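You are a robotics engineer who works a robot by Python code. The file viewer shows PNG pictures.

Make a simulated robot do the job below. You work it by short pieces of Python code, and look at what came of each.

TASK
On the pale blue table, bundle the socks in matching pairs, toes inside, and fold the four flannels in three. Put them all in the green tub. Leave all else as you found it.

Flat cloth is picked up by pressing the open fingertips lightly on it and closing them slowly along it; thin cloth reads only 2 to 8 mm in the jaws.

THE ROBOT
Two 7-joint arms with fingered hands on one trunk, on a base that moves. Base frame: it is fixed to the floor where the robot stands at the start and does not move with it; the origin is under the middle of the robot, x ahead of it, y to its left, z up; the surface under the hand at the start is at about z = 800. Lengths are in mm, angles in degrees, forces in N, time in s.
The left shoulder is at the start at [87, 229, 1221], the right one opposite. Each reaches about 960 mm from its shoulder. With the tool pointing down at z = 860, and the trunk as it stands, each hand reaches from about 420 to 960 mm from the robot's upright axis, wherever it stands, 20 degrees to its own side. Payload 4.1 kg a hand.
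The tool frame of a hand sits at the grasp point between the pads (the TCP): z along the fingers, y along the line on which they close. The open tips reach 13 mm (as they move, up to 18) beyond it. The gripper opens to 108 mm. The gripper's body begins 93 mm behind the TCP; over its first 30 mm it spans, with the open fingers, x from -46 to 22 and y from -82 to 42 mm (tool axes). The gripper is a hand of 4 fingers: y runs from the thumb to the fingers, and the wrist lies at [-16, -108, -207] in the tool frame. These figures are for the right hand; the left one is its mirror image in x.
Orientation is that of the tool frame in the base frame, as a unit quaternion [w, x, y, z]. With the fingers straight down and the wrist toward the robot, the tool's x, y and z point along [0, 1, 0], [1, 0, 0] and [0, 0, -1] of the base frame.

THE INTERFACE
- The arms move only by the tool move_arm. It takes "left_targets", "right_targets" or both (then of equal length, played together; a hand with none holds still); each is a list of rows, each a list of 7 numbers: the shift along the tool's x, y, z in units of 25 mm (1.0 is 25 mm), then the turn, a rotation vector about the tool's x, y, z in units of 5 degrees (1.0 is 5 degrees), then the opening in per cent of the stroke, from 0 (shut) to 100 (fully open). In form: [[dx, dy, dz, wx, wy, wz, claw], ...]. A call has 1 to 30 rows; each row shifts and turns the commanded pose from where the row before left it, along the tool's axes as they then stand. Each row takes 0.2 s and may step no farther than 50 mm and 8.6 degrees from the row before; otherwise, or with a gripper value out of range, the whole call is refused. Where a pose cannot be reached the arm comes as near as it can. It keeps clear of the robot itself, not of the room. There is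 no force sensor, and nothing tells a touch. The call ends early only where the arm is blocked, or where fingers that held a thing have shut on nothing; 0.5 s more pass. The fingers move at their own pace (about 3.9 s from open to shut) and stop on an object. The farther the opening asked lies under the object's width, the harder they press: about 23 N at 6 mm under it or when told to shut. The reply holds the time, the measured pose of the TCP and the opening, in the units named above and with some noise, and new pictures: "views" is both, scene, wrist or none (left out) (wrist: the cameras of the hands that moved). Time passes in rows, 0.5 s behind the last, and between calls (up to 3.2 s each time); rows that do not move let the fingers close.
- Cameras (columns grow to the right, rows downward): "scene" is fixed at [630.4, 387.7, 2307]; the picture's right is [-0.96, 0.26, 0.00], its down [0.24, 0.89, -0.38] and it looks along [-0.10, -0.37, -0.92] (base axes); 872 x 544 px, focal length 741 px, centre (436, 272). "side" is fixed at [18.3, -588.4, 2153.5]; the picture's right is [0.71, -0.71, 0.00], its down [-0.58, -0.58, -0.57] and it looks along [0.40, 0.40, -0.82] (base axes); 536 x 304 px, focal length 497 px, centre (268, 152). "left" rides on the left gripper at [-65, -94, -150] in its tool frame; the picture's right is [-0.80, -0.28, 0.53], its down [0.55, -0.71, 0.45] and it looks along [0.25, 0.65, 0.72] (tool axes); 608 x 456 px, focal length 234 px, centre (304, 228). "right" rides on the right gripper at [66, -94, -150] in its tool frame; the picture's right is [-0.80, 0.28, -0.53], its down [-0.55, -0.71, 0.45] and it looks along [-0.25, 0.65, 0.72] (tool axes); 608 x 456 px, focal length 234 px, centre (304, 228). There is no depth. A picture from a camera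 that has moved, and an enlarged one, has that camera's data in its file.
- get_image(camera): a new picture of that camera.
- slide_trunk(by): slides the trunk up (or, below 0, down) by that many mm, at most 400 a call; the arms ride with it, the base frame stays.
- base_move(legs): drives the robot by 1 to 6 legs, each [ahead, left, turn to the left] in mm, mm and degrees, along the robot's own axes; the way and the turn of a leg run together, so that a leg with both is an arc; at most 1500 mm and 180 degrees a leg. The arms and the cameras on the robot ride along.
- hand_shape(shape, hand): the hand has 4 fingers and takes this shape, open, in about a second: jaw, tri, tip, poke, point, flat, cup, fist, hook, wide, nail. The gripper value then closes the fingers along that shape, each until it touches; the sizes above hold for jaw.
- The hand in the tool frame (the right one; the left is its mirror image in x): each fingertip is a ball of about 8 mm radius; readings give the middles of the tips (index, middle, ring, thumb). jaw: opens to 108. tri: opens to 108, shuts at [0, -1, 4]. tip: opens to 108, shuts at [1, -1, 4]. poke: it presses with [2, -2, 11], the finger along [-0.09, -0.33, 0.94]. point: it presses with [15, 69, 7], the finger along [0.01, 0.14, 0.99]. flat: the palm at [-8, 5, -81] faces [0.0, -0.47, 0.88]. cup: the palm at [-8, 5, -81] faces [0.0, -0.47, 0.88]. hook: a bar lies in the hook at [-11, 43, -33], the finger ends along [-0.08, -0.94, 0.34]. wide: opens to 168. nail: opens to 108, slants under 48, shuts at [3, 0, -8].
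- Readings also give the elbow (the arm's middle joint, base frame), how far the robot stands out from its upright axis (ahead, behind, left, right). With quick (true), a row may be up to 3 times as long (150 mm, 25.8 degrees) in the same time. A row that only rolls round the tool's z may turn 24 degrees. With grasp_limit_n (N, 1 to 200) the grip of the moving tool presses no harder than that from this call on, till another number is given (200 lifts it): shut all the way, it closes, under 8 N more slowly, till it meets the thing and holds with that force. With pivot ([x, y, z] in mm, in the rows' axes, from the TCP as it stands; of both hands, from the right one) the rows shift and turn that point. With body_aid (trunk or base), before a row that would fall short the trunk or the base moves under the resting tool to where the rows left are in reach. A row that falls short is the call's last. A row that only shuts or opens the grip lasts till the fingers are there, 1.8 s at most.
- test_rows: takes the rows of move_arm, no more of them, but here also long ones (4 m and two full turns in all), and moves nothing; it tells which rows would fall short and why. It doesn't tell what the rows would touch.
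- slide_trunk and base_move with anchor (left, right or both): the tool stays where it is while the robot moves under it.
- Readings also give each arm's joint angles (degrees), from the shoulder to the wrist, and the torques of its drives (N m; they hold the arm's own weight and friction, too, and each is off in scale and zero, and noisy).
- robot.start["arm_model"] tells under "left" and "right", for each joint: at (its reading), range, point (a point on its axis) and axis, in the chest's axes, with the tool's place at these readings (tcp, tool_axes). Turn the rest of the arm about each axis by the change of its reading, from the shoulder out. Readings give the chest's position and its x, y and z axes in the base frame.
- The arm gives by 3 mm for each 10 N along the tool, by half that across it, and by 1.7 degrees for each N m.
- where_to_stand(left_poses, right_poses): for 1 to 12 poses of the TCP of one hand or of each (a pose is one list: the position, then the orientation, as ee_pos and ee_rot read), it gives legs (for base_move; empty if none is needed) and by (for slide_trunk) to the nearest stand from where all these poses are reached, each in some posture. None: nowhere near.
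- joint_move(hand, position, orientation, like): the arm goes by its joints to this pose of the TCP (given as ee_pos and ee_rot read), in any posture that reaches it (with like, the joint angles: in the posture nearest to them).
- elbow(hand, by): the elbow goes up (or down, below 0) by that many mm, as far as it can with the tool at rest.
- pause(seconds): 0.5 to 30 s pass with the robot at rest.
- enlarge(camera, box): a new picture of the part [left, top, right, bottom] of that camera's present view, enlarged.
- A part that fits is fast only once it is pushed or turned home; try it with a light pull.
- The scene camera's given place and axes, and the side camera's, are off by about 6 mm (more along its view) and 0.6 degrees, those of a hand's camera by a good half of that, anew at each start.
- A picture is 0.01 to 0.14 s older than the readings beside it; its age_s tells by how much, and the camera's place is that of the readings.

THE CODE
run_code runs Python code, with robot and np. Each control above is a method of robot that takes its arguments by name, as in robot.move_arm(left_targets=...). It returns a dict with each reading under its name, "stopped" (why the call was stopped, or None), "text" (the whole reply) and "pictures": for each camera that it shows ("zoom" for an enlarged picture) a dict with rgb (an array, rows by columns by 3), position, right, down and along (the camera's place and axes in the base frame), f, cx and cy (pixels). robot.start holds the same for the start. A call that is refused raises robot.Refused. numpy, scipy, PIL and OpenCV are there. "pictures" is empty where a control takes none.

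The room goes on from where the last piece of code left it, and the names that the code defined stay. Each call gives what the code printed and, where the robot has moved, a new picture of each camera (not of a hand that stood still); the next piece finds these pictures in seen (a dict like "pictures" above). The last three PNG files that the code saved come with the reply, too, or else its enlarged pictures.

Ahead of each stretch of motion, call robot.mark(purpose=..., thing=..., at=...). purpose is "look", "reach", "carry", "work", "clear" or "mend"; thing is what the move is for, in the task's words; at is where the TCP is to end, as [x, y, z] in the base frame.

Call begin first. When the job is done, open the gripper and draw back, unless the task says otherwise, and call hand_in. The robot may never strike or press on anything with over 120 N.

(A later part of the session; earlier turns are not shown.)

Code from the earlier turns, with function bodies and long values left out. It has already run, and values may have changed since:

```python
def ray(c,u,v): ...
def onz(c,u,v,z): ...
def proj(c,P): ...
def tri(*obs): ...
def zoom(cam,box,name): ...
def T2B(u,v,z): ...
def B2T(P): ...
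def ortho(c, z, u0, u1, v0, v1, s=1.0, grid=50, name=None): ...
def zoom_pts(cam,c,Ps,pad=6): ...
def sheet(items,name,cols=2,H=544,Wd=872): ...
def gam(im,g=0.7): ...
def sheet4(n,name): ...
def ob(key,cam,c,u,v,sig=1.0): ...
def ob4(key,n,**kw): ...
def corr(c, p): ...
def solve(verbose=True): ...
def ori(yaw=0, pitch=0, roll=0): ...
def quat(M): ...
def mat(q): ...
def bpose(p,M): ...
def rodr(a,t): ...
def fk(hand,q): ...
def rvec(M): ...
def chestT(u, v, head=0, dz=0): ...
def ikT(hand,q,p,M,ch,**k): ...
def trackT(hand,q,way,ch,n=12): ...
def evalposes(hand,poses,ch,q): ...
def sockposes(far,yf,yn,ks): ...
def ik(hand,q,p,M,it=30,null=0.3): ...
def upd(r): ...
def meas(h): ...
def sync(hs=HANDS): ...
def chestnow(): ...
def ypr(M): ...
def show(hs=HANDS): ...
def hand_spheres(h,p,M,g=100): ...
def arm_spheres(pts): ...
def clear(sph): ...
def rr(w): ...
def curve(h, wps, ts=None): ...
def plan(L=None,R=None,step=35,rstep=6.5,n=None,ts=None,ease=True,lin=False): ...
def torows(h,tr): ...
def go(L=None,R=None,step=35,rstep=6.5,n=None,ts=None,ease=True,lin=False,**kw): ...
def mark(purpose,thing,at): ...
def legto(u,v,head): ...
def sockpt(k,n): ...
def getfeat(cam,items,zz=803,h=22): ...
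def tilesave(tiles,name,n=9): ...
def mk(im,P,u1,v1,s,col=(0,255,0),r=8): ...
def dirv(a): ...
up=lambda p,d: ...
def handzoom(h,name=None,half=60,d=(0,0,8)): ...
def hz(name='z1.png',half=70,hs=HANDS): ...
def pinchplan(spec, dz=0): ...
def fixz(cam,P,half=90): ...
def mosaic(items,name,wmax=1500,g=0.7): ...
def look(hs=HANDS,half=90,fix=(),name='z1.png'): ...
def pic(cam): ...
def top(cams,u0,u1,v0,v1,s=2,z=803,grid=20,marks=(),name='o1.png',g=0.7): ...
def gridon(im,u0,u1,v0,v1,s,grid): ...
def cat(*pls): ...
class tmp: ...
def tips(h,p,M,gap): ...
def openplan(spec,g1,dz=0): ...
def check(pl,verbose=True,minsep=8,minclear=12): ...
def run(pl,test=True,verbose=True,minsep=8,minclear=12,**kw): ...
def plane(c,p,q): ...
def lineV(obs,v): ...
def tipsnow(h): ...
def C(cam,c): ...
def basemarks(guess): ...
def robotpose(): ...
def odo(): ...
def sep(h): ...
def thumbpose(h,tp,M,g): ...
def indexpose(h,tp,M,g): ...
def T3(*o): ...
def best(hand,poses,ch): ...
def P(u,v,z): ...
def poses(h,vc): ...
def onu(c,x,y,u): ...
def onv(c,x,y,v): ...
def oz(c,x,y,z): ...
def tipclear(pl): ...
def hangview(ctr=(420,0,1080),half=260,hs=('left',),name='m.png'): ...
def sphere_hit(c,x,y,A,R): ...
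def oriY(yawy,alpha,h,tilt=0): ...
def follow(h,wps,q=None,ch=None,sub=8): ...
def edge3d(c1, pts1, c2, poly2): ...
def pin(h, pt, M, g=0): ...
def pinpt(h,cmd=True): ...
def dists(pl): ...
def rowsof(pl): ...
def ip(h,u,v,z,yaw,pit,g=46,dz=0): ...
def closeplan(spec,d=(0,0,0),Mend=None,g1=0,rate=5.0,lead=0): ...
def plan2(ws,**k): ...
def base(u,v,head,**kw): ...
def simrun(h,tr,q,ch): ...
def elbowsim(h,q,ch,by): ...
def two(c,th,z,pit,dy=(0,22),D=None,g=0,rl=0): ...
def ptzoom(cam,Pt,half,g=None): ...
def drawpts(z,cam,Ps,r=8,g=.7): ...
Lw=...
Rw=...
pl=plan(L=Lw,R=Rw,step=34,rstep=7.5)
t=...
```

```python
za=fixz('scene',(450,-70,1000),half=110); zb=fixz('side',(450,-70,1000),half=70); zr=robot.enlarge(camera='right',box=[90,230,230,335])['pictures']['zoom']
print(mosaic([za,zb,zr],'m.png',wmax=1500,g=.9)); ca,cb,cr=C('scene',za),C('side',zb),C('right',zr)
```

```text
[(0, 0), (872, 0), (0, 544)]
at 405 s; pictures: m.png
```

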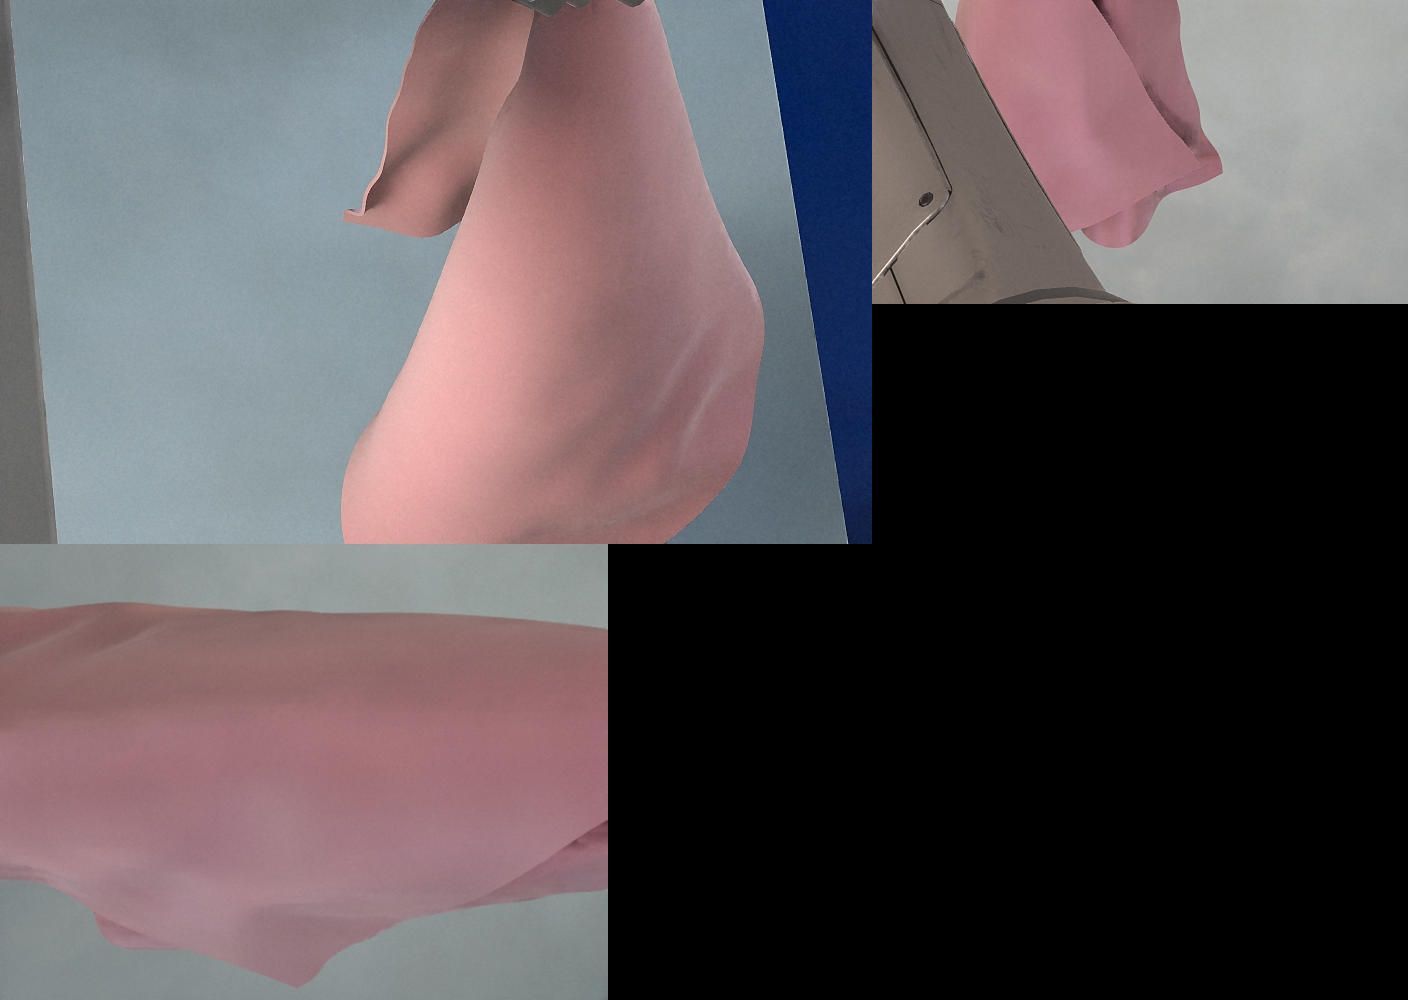

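```python
for s in[(350,172),(327,163),(297,195)]: print(s,T3((ca,343,217),(cb,*s)),T3((cr,297,443),(cb,*s)))
print(T3((ca,343,217),(cr,297,443)))
print('loop',T3((cr,110,400),(cb,240,247)),T3((ca,430,237),(cb,240,247)))
print('near wing bottom',edge3d(cr,[(240,420),(190,403),(110,370),(50,343)],cb,[(327,163),(285,192),(240,212),(200,230)]))
print('far wing edge',edge3d(ca,[(362,208),(383,170),(390,110),(420,20)],cb,[(350,172),(349,152),(332,135),(320,90),(308,30),(308,0)]))
```

```text
(350, 172) (array([477., -95., 992.]), [0.7, 0.7]) (array([ 469., -104., 1013.]), [0.6, 0.6])
(327, 163) (array([473., -90., 999.]), [5.2, 5.2]) (array([ 457., -104., 1036.]), [0.2, 0.2])
(297, 195) (array([465., -93., 986.]), [13.4, 13.4]) (array([ 444., -107., 1044.]), [9.2, 9.2])
(array([ 479., -102.,  986.]), [3.6, 3.6])
loop (array([ 416., -100., 1001.]), [2.5, 2.5]) (array([435., -91., 967.]), [14.1, 14.1])
near wing bottom [([445.0, -100.0, 1025.0], 0.1), ([431.0, -97.0, 1021.0], 0.1), ([410.0, -92.0, 1017.0], 0.1), ([399.0, -87.0, 1008.0], 2.7)]
far wing edge [([473.0, -87.0, 1017.0], 0.0), ([468.0, -83.0, 1055.0], 0.5), ([463.0, -105.0, 1050.0], 0.0), ([453.0, -120.0, 1081.0], 0.0)]
at 405 s; pictures: none, as the robot has not moved
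```

```python
for o in[(130,-30,-20),(150,-40,-20),(165,-45,-25),(180,-45,-30),(180,-55,-40)]:
    print(o,end=' '); follow('right',[(P(430,-50,1235),ori(*o))],sub=14)
    print('    ',robot.test_rows(**rowsof(plan(R=[pin('right',(430,-50,1235),ori(*o))],rstep=7)))['text'][:150].split('\n')[0])
```

```text
(130, -30, -20) [ 430.  -50. 1235.] margin 30 err 0 q [99, 42, -80, 103, 101, -67, -61] elbow [ 227. -386. 1482.] wrist [ 383.  -81. 1462.] 157 shelf
     every row is in reach
(150, -40, -20) [ 430.  -50. 1235.] margin 29 err 0 q [101, 43, -83, 107, 97, -67, -78] elbow [ 223. -388. 1492.] wrist [ 363.  -75. 1458.] 157 shelf
     every row is in reach
(165, -45, -25) [ 430.  -50. 1235.] margin 29 err 0 q [99, 47, -83, 112, 95, -61, -97] elbow [ 214. -417. 1488.] wrist [ 352. -105. 1449.] 158 shelf
     every row is in reach
(180, -45, -30) [ 430.  -50. 1235.] margin 28 err 0 q [93, 50, -77, 109, 103, -62, -123] elbow [ 210. -441. 1461.] wrist [ 374. -139. 1444.] 159 shelf
     every row is in reach
(180, -55, -40) [ 430.  -50. 1235.] margin 25 err 0 q [95, 55, -85, 116, 98, -46, -130] elbow [ 191. -469. 1476.] wrist [ 354. -171. 1421.] 160 shelf
     every row is in reach
at 405 s; pictures: scene, side
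```

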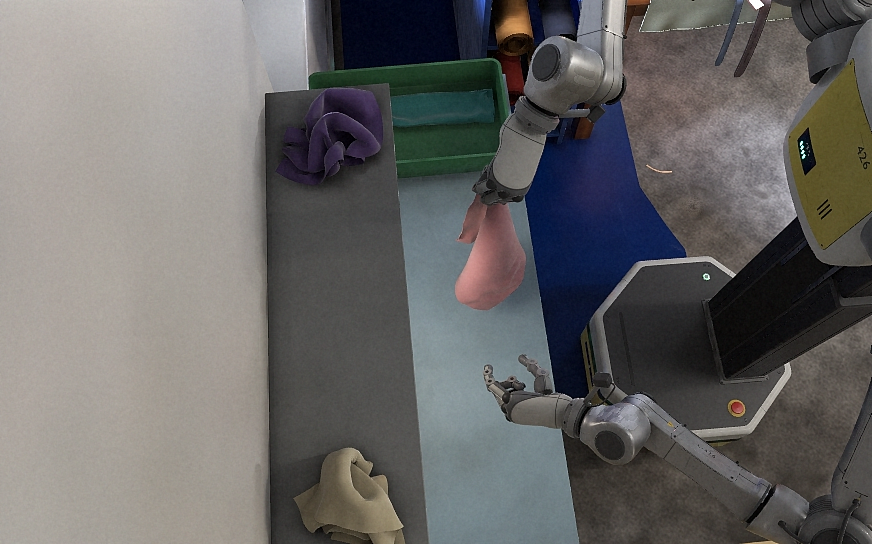

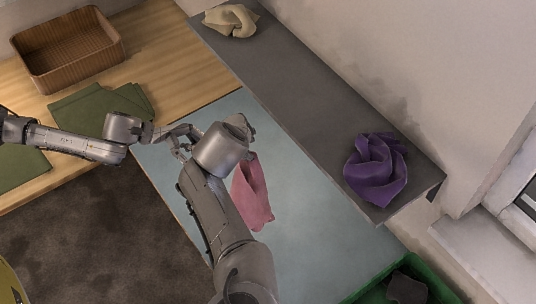

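```python
mark('reach','pink flannel second corner',(460,20,985))
pl=plan(R=[pin('right',(430,-45,1248),ori(115,-22,-32)),pin('right',(420,-45,1240),ori(158,-45,-38))],L=[pin('left',(440,150,1005),oriY(8,60,'left'),42)],rstep=6)
run(pl); show(); print(sep('right'))
```

```text
left 19 rows; clearance (161, 'shelf', 18) joint margin 35 err 0 q [25, 57, -52, 102, 31, -10, 97]
right 19 rows; clearance (157, 'shelf', 0) joint margin 26 err 0 q [101, 52, -89, 118, 93, -48, -96]
arms apart 239 at 11 | every row is in reach 
left at [ 439.7  151.  1007.7] ypr [  7.7   0.5 -59.7] err [ 0.1 -2.   1. ] gap 46.6 q [26, 57, -53, 103, 25, -10, 103] elbow [  25.  493. 1170.]
right at [ 417.3  -47.4 1243.8] ypr [-173.2  -54.6  -15.7] err [-0.  -2.2  1.4] gap 0.0 q [107, 54, -96, 119, 96, -42, -97] elbow [ 187. -442. 1534.]
t 409.5 chest [-213.  -33. 1359.] head -0.6 stopped None
11.7
at 410 s; pictures: scene, right, left, side
```

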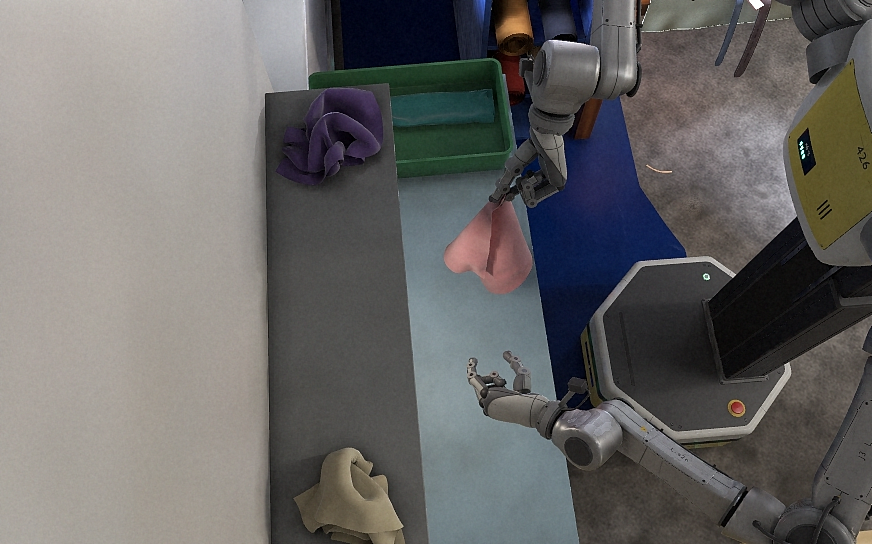

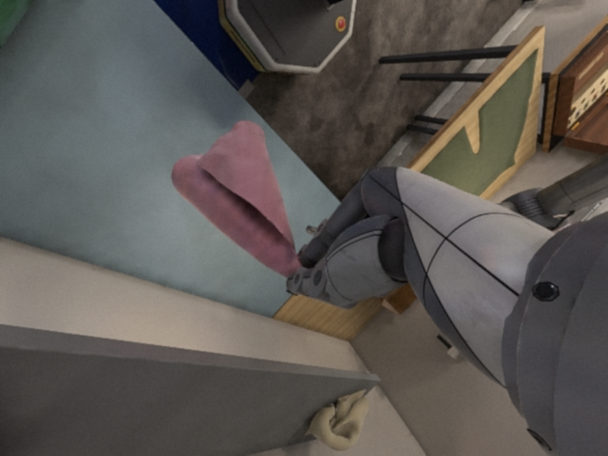

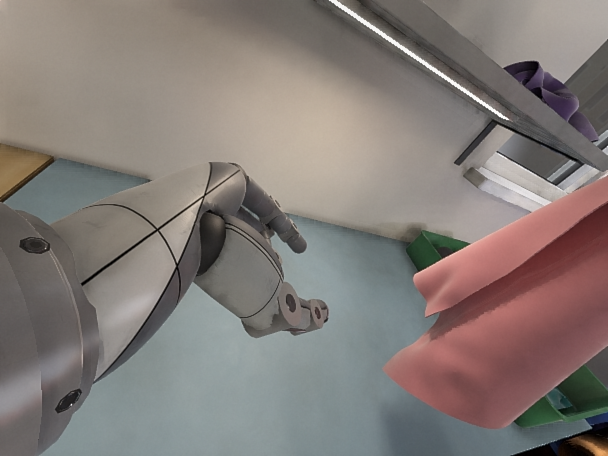

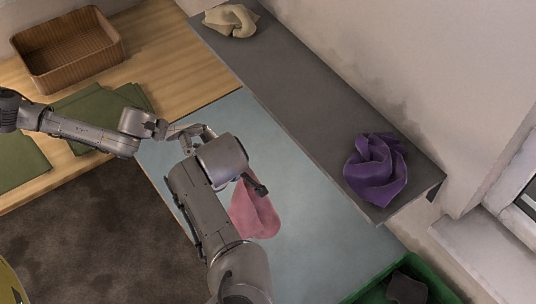

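```python
cs=hangview(ctr=(435,-20,1000),half=170,hs=('left','right'))
```

```text
[(0, 0), (872, 0), (0, 544), (608, 544)]
at 411 s; pictures: m.png
```

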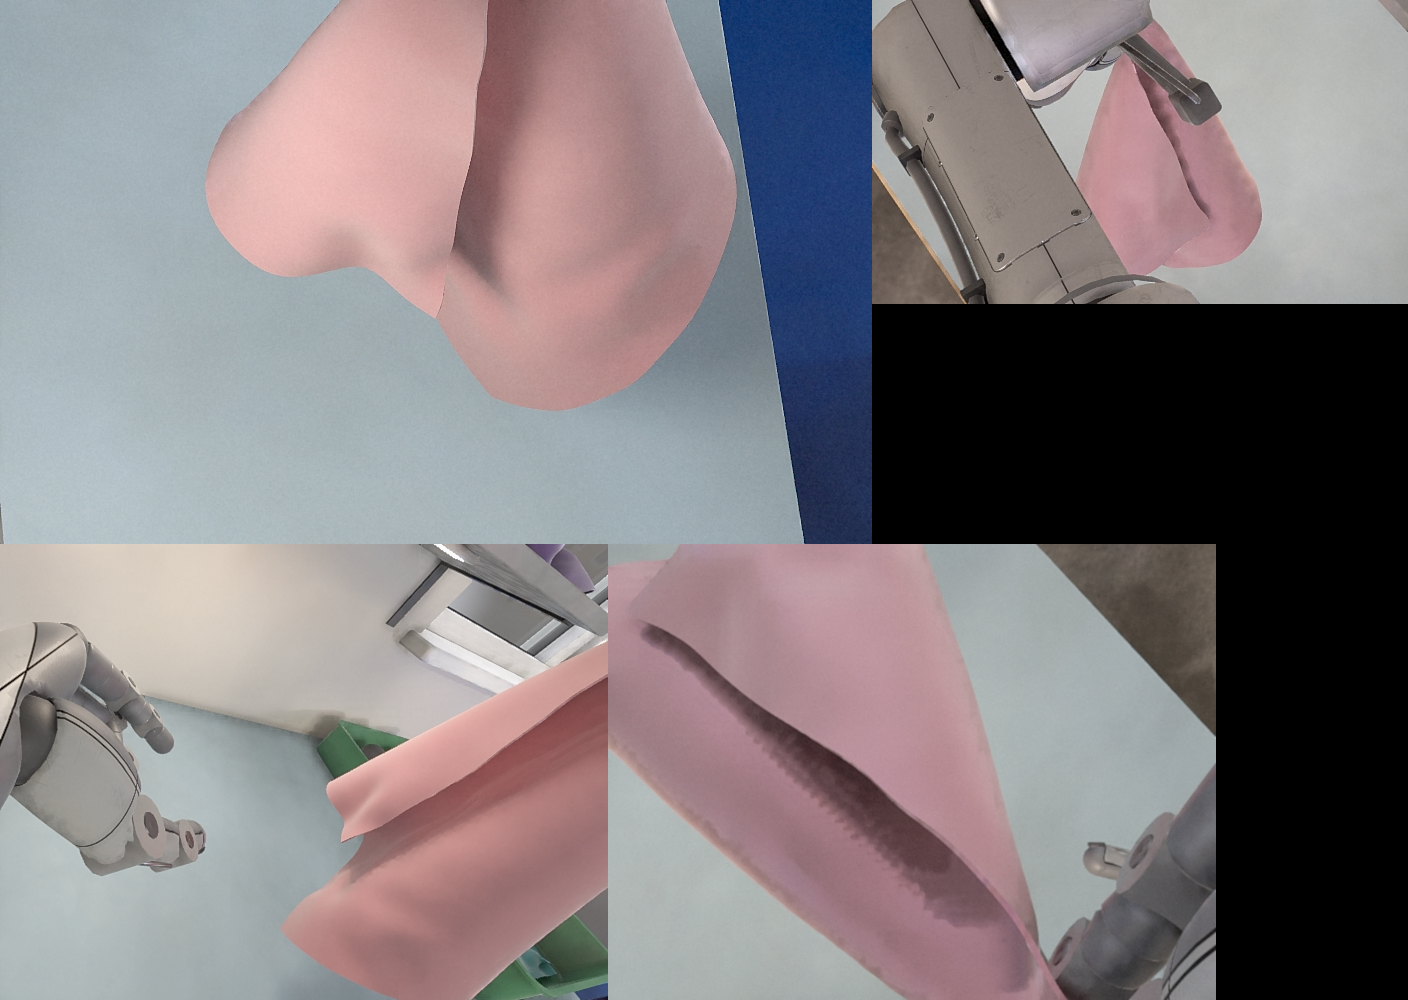

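```python
za=fixz('scene',(445,-5,975),half=90); zl=ptzoom('left',(445,-5,985),80); print(mosaic([za,zl],'m.png',wmax=1500,g=.9)); ca,cl=C('scene',za),C('left',zl)
```

```text
[(0, 0), (872, 0)]
at 412 s; pictures: m.png
```

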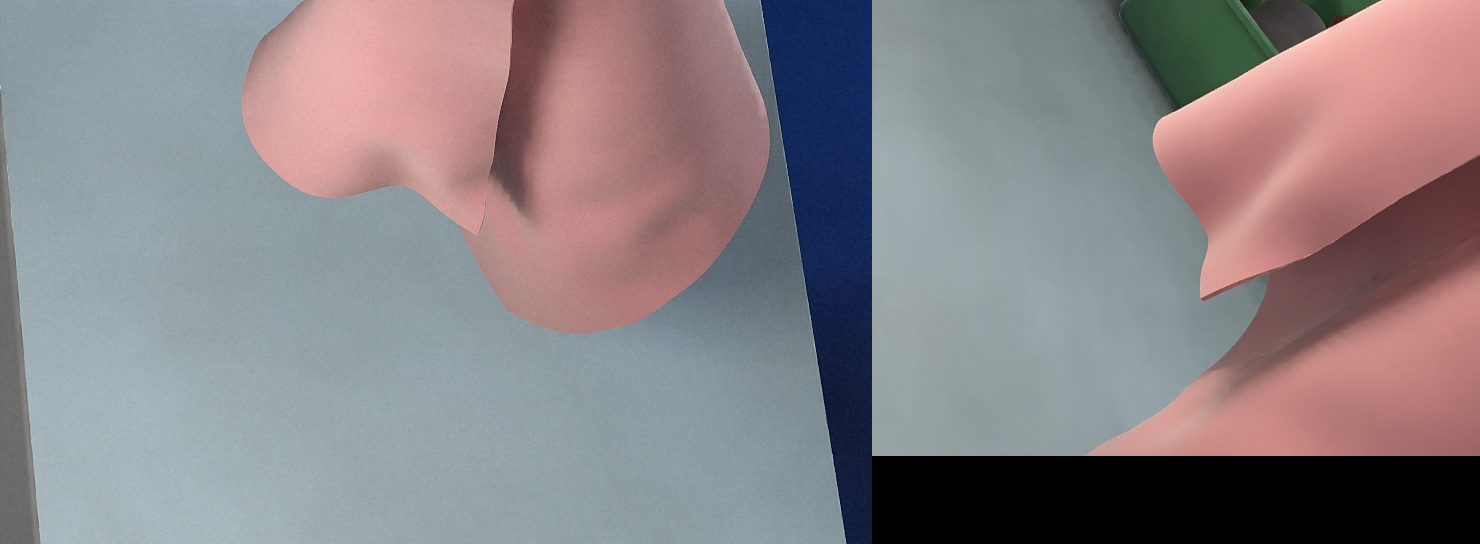

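```python
B,e=T3((ca,477,234),(cl,330,299)); print(B,e,np.linalg.norm(B-pinpt('right',0)))
print('top edge',edge3d(cl,[(370,282),(430,259),(500,213),(590,166)],ca,[(477,234),(486,205),(490,175),(498,130),(508,70),(514,0)]))
print('low edge',edge3d(ca,[(440,208),(400,186),(330,197),(270,170)],cl,[(330,299),(329,275),(336,243),(322,215),(295,180),(282,145),(286,122)]))
print('mid layer',edge3d(cl,[(398,285),(380,328),(335,372),(280,420),(220,453)],ca,[(440,180),(465,230),(490,285),(520,320),(570,333),(640,320),(700,275)]))
```

```text
[431. -16. 974.] [0.9, 0.9] 269.3564585625531
top edge [([430.0, -16.0, 987.0], 0.0), ([428.0, -20.0, 1002.0], 0.0), ([428.0, -20.0, 1024.0], 0.1), ([427.0, -23.0, 1045.0], 0.0)]
low edge [([441.0, -30.0, 966.0], 0.0), ([453.0, -38.0, 970.0], 0.0), ([476.0, -36.0, 970.0], 0.0), ([494.0, -49.0, 966.0], 0.0)]
mid layer [([406.0, 37.0, 1025.0], 0.1), ([402.0, 33.0, 1014.0], 0.1), ([402.0, 26.0, 995.0], 0.1), ([403.0, 17.0, 968.0], 0.1), ([424.0, -44.0, 891.0], 0.0)]
at 412 s; pictures: none, as the robot has not moved
```

```python
Ml=oriY(18,62,'left'); G=np.array([441,-27,988.]); n=Ml[:,1]
tgt=thumbpose('left',G-n*15+[0,2,-1],Ml,30)
pl=plan(L=[(tgt[0]-Ml[:,2]*55+[4,0,0],Ml,30),tgt],step=28)
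run(pl); show(['left']); print(tipsnow('left')[[0,3]].round(1))
zl=handzoom('left',half=60,d=(0,0,0)); za=fixz('scene',G,half=70); print(mosaic([zl,za],'m.png'))
```

```text
left 8 rows; clearance (161, 'shelf', 0) joint margin 38 err 0 q [19, 24, -42, 99, 1, -33, 104]
arms apart 115 at 7 | every row is in reach 
left at [449.2 -22.1 990.3] ypr [ 17.7   0.5 -62. ] err [ 0.2 -2.3  1.5] gap 32.6 q [21, 25, -44, 99, -2, -33, 110] elbow [  26.  330. 1035.]
t 414.4 chest [-213.  -34. 1359.] head -0.6 stopped None
[[472.4 -18.8 988.2]
 [426.2 -31.  986.8]]
[(0, 0), (608, 0)]
at 415 s; pictures: scene, left, side, m.png
```

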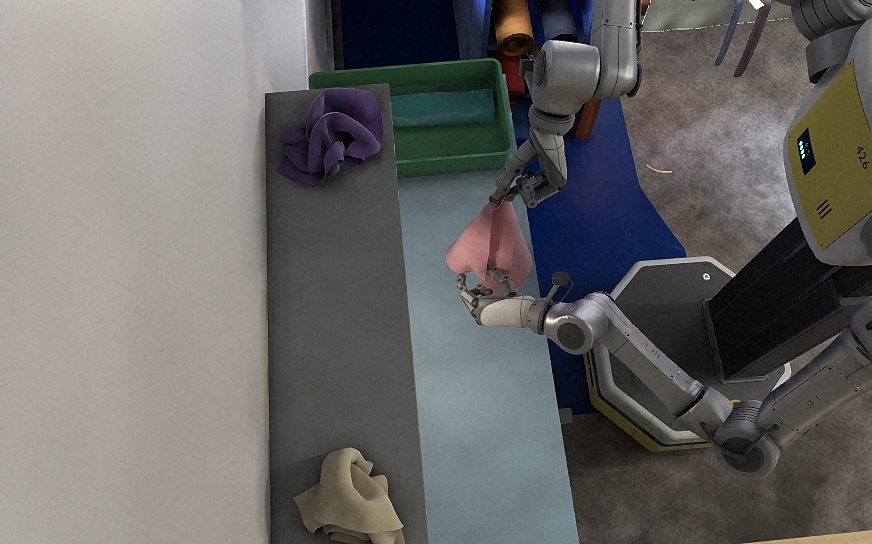

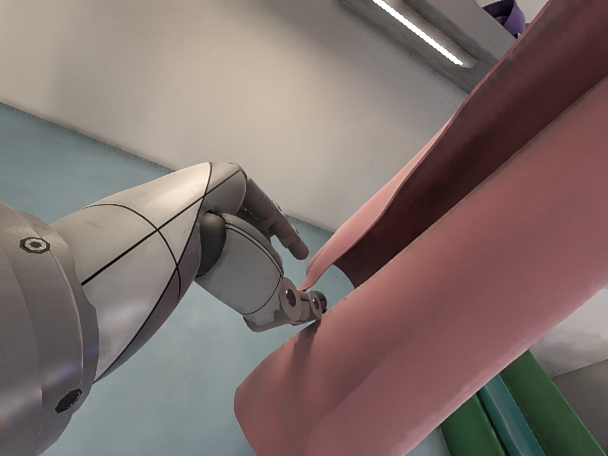

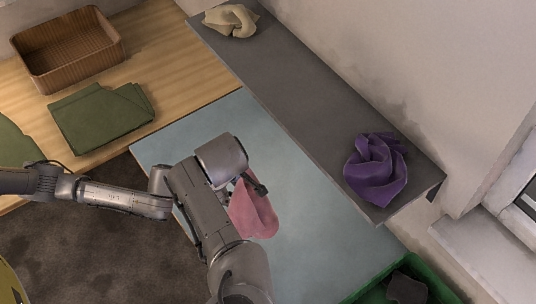

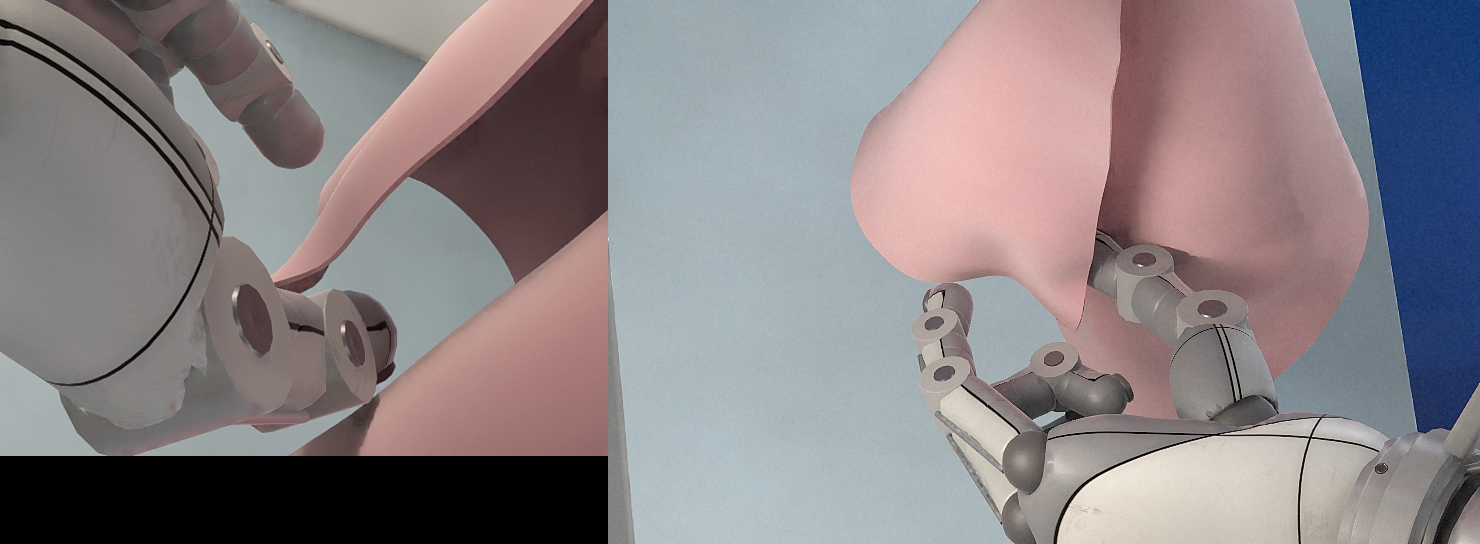

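```python
run(closeplan({'left':'thumb'},d=n*6+[0,-2,3]),verbose=False,grasp_limit_n=10); print(sep('left'),sep('right'),np.linalg.norm(pinpt('left',0)-pinpt('right',0)))
zl=handzoom('left',half=50,d=(0,0,0)); za=fixz('scene',G,half=70); zr=handzoom('right',half=50,d=(0,0,10)); zs=fixz('scene',pinpt('right'),half=60); print(mosaic([zl,za,zr,zs],'m.png'))
```

```text
16.3 11.7 252.0688949408754
[(0, 0), (608, 0), (0, 544), (608, 544)]
at 419 s; pictures: scene, left, side, m.png
```

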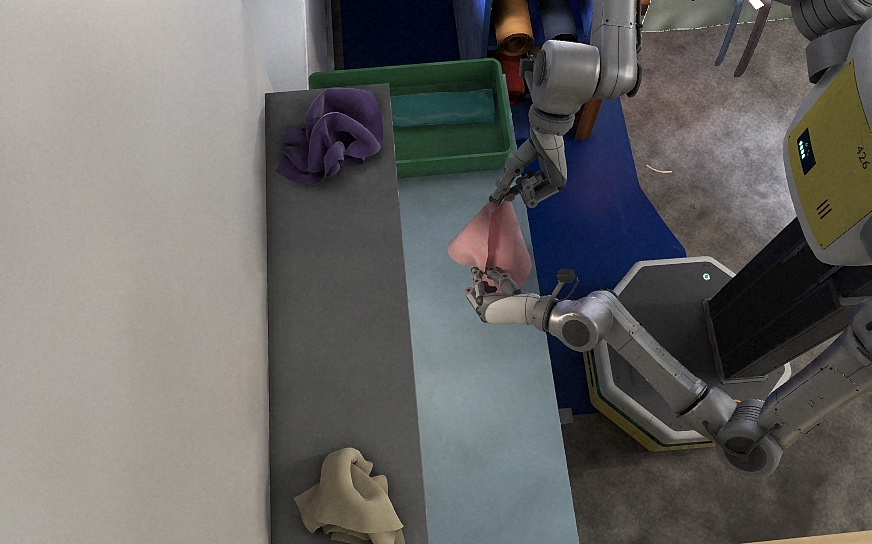

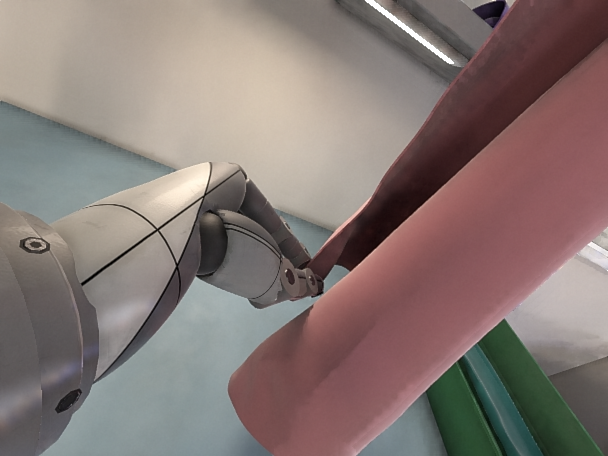

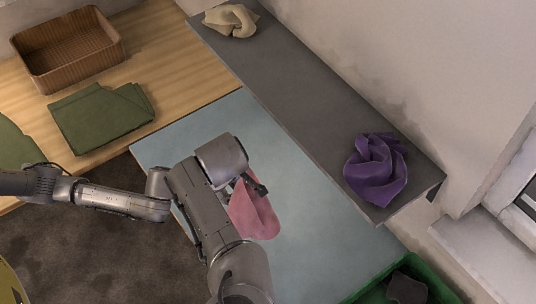

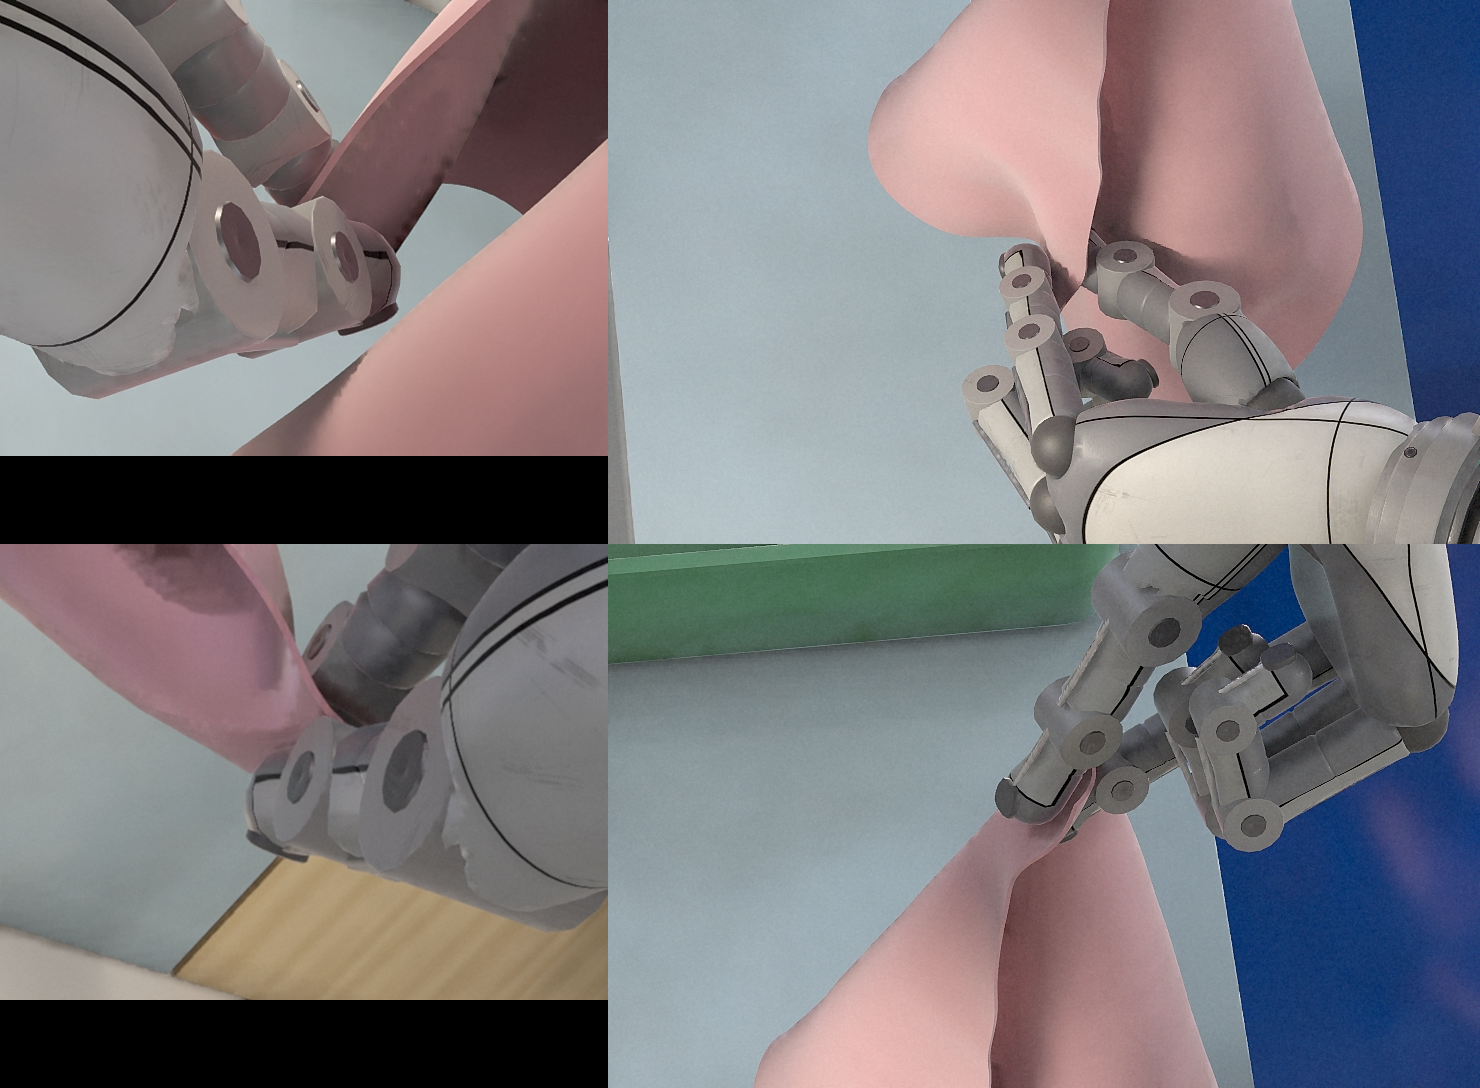

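```python
mark('work','pink flannel: spread',(290,-170,1110))
MR=ori(180,-45,-25); ML=ori(0,36,0)
pl=plan(R=[pin('right',(380,-130,1195),ori(170,-45,-32)),pin('right',(292,-170,1108),MR)],L=[pin('left',(390,50,1030),ori(9,17,-32)),pin('left',(292,90,1108),ML)],rstep=6.5,step=24)
print(dists(pl)); run(pl); show(); print(sep('left'),sep('right'))
za=fixz('scene',(290,-40,980),half=330); zl=robot.get_image(camera='left')['pictures']['left']; print(mosaic([za,zl],'m.png',wmax=1500)); ca=C('scene',za)
```

```text
[249, 246, 243, 243, 243, 244, 245, 245, 247, 250, 254, 258, 260]
left 13 rows; clearance (180, 'shelf', 4) joint margin 4 err 0 q [24, 41, -65, 140, -33, -92, 74]
right 13 rows; clearance (189, 'shelf', 0) joint margin 2 err 0 q [89, 69, -99, 142, 74, -48, -103]
arms apart 115 at 0 | every row is in reach 
left at [ 288.8   88.2 1112. ] ypr [-0.3 36.1  0. ] err [-1.1 -2.9  1.2] gap 0.0 q [28, 41, -69, 141, -33, -95, 77] elbow [  52.  412. 1098.]
right at [ 288.8 -168.5 1112.8] ypr [-161.5  -49.6  -11.6] err [-0.6  2.   2.2] gap 0.0 q [94, 69, -107, 142, 73, -42, -102] elbow [ 134. -543. 1473.]
t 421.9 chest [-214.  -34. 1358.] head -0.6 stopped None
11.9 12.2
[(0, 0), (872, 0)]
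at 422 s; pictures: scene, right, left, side, m.png
```

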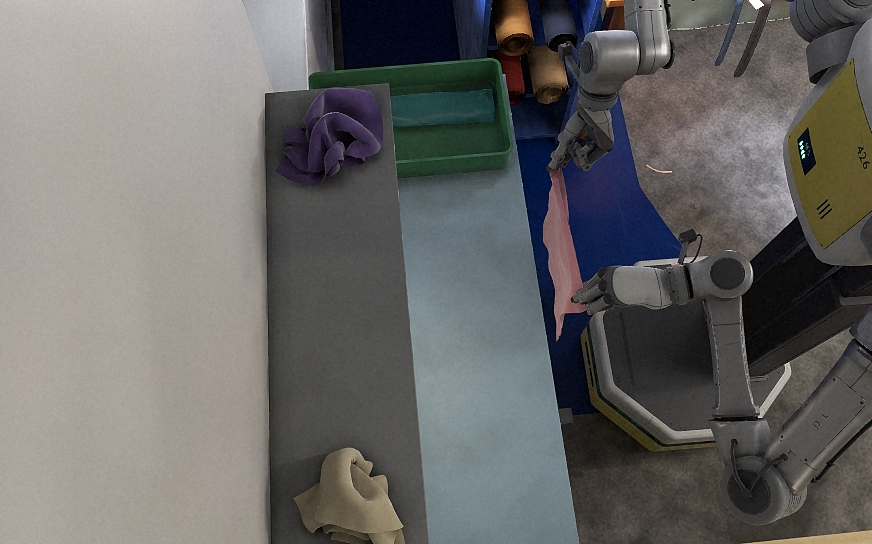

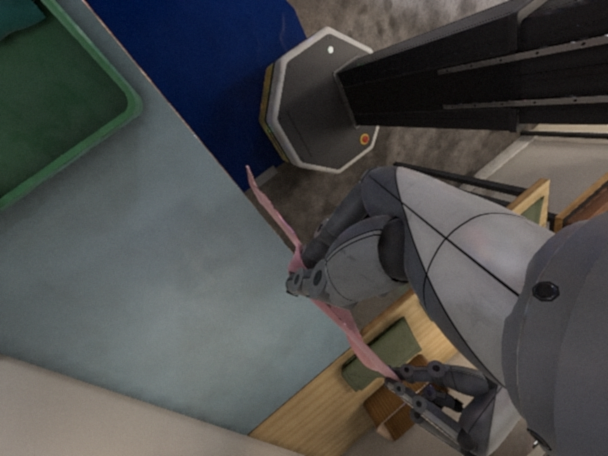

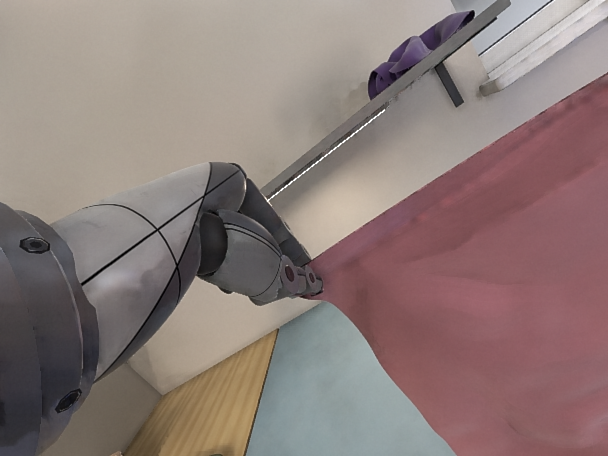

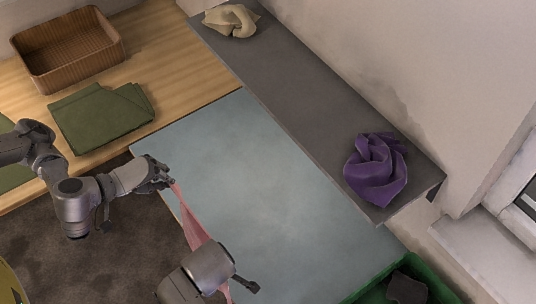

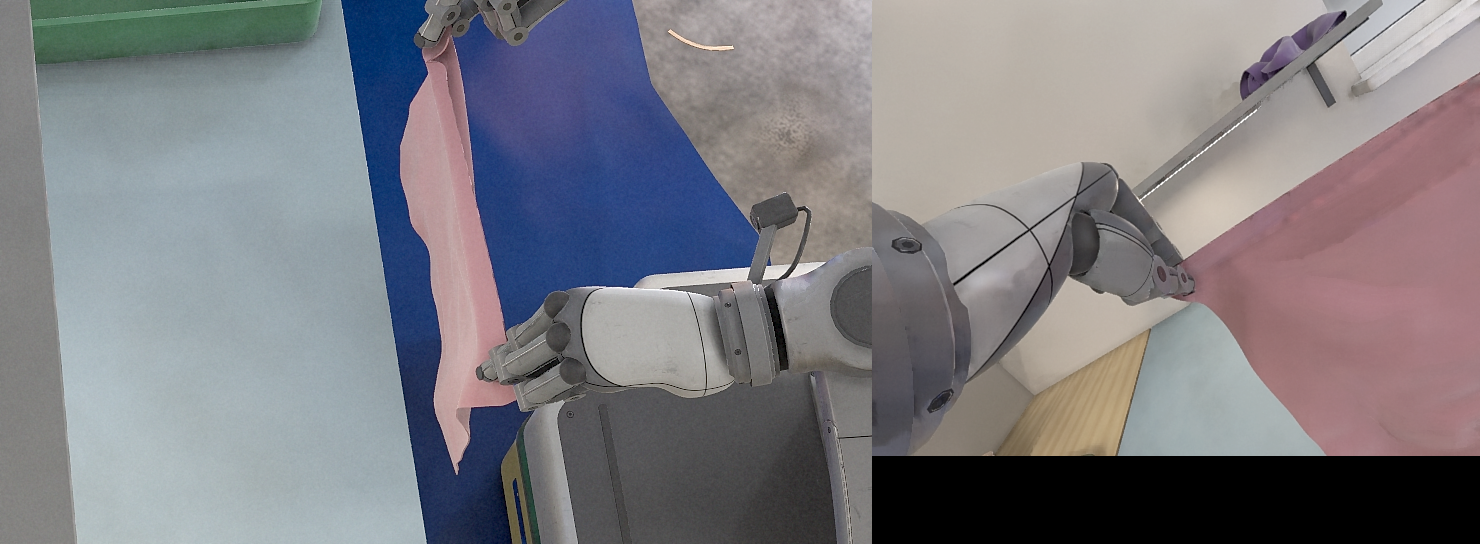

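```python
mark('work','pink flannel: lay flat',(535,-168,845))
MR2=ori(180,-42,-20); ML2=ori(0,35,0)
W_=[(272,1068),(266,995),(302,922),(400,875),(532,845)]
pl=plan(R=[pin('right',(u,-168,z),MR if i<2 else MR2) for i,(u,z) in enumerate(W_)],L=[pin('left',(u,89,z),ML2) for u,z in W_],step=30)
print(dists(pl)); run(pl); show(); print(sep('left'),sep('right'))
top(['scene','side'],230,600,-240,180,s=2); it,o=look(half=90)
```

```text
[259, 257, 257, 257, 257, 257, 257, 257, 257, 257, 257, 257, 257, 257, 257, 257, 257]
left 17 rows; clearance (63, 'table', 16) joint margin 4 err 0 q [33, 25, -64, 63, -47, -42, 111]
right 17 rows; clearance (44, 'table', 16) joint margin 1 err 0 q [68, 29, -95, 64, 97, -45, -150]
arms apart 164 at 16 | every row is in reach 
left at [530.5  85.1 849.7] ypr [-0.4 35.4  0.2] err [ 0.5 -5.   1.8] gap 0.0 q [37, 27, -73, 65, -43, -47, 116] elbow [ 110.  320. 1086.]
right at [ 530.3 -168.1  848.8] ypr [-166.1  -44.8  -10.8] err [0.8 0.  1.1] gap 0.0 q [72, 30, -102, 64, 105, -41, -152] elbow [ 236. -367. 1270.]
t 426.1 chest [-212.  -34. 1358.] head -0.6 stopped None
11.9 12.2
at 426 s; pictures: scene, right, left, side, o1.png, z1.png
```

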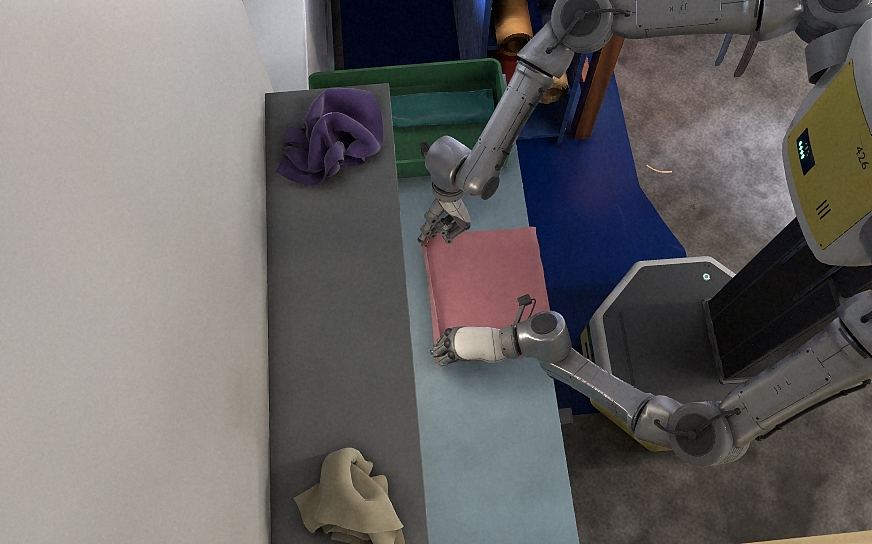

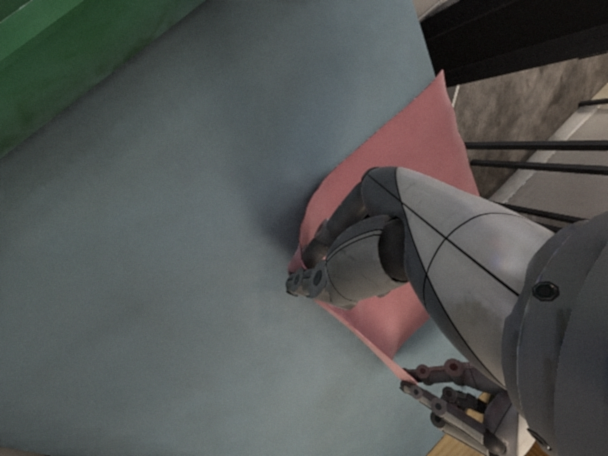

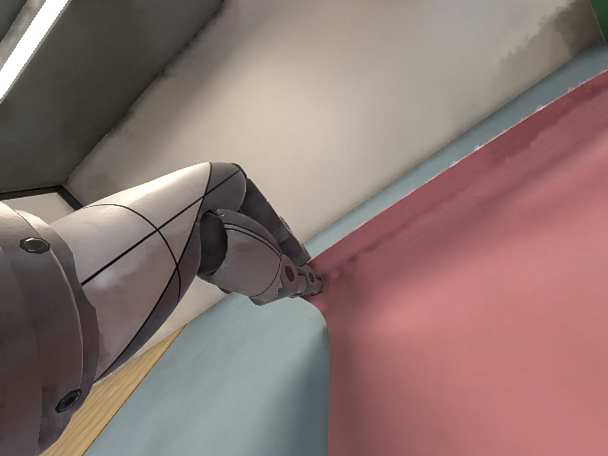

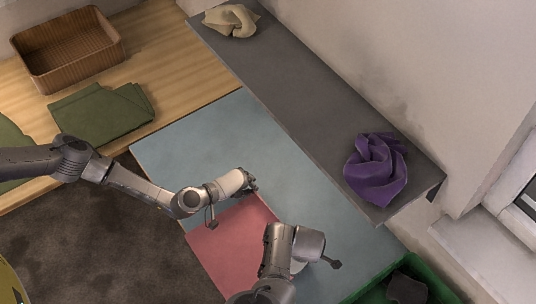

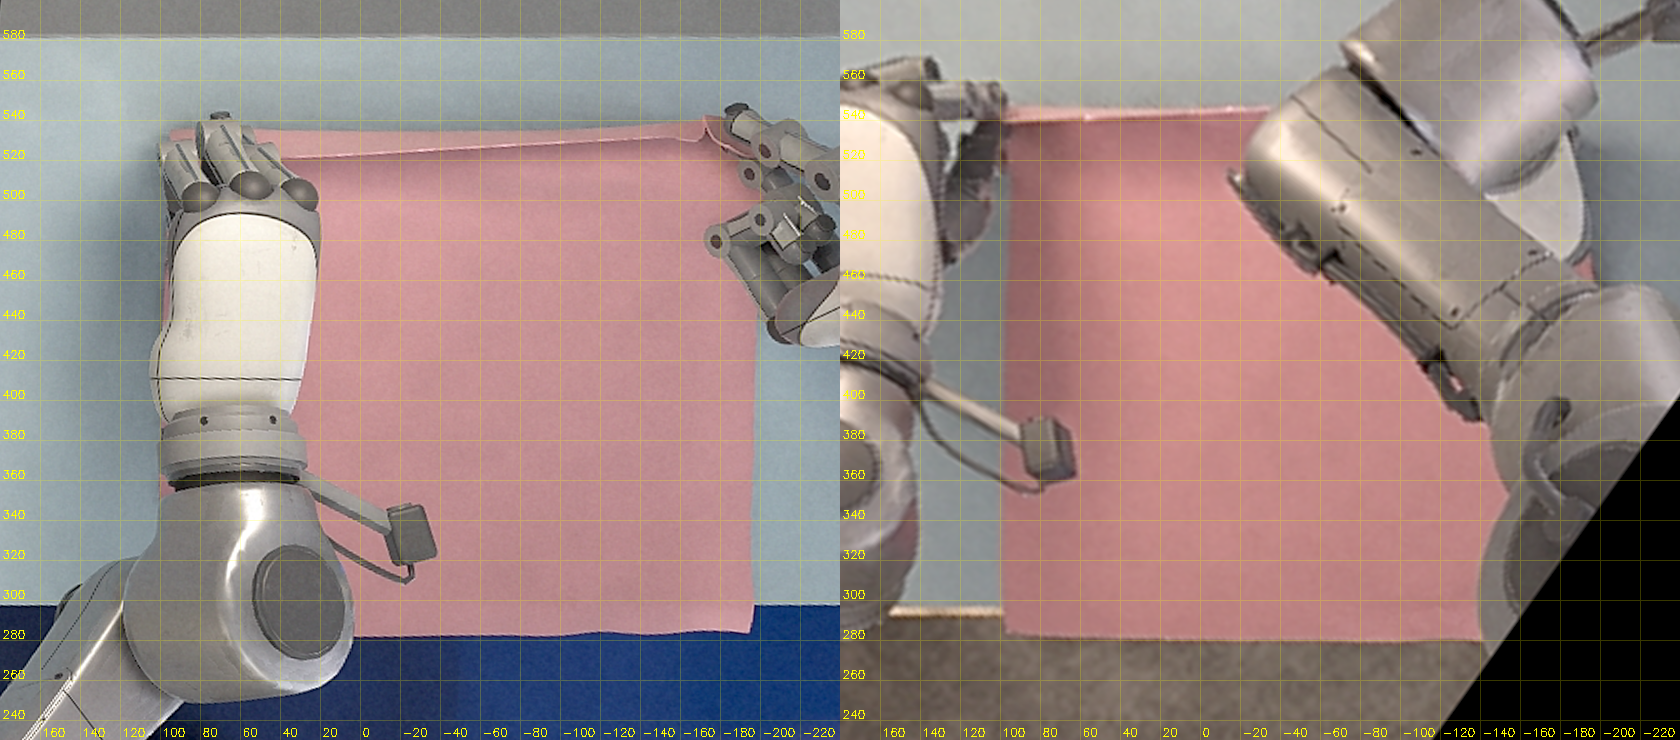

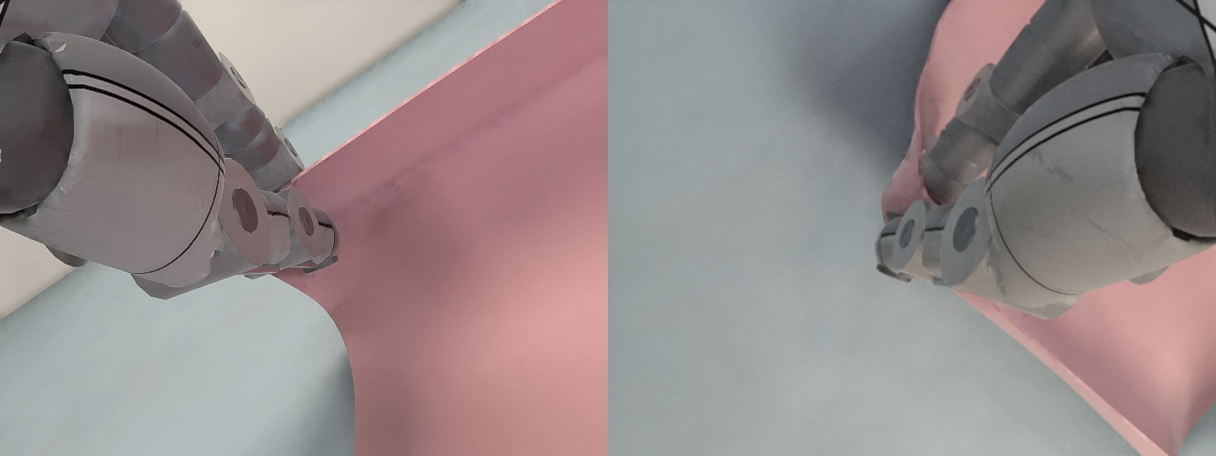

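```python
mark('work','pink flannel: fold the far third',(405,-167,823))
MR3=ori(178,-35,-16); ML3=ori(0,35,0)
W_=[(512,868),(474,880),(434,860),(406,823)]
pl=plan(R=[pin('right',(u,-166,z),MR3) for u,z in W_],L=[pin('left',(u,86,z),ML3) for u,z in W_],step=22)
print(dists(pl),tipclear(pl)); run(pl,minclear=5); show(); print(sep('left'),sep('right'))
top(['scene','side'],230,530,-240,180,s=2)
it,o=look(half=90)
```

```text
[255, 252, 252, 252, 252, 252, 252, 252, 252] {'left': (12, 'table', 8, 1), 'right': (11, 'table', 8, 0)}
left 9 rows; clearance (41, 'table', 8) joint margin 52 err 0 q [23, 32, -71, 82, -50, -56, 112]
right 9 rows; clearance (28, 'table', 8) joint margin 24 err 0 q [70, 38, -106, 91, 83, -41, -119]
arms apart 155 at 4 | every row is in reach 
left at [403.9  82.7 828.6] ypr [-0.4 35.5  0.2] err [-0.1 -4.4  2.7] gap 0.0 q [25, 32, -75, 82, -49, -59, 113] elbow [  40.  362. 1059.]
right at [ 403.7 -167.1  828.1] ypr [-172.5  -36.8  -10.6] err [-0.2 -1.3  2.1] gap 0.0 q [76, 36, -116, 92, 89, -32, -119] elbow [ 233. -401. 1306.]
t 428.5 chest [-213.  -34. 1359.] head -0.6 stopped None
11.9 12.2
at 429 s; pictures: scene, right, left, side, o1.png, z1.png
```

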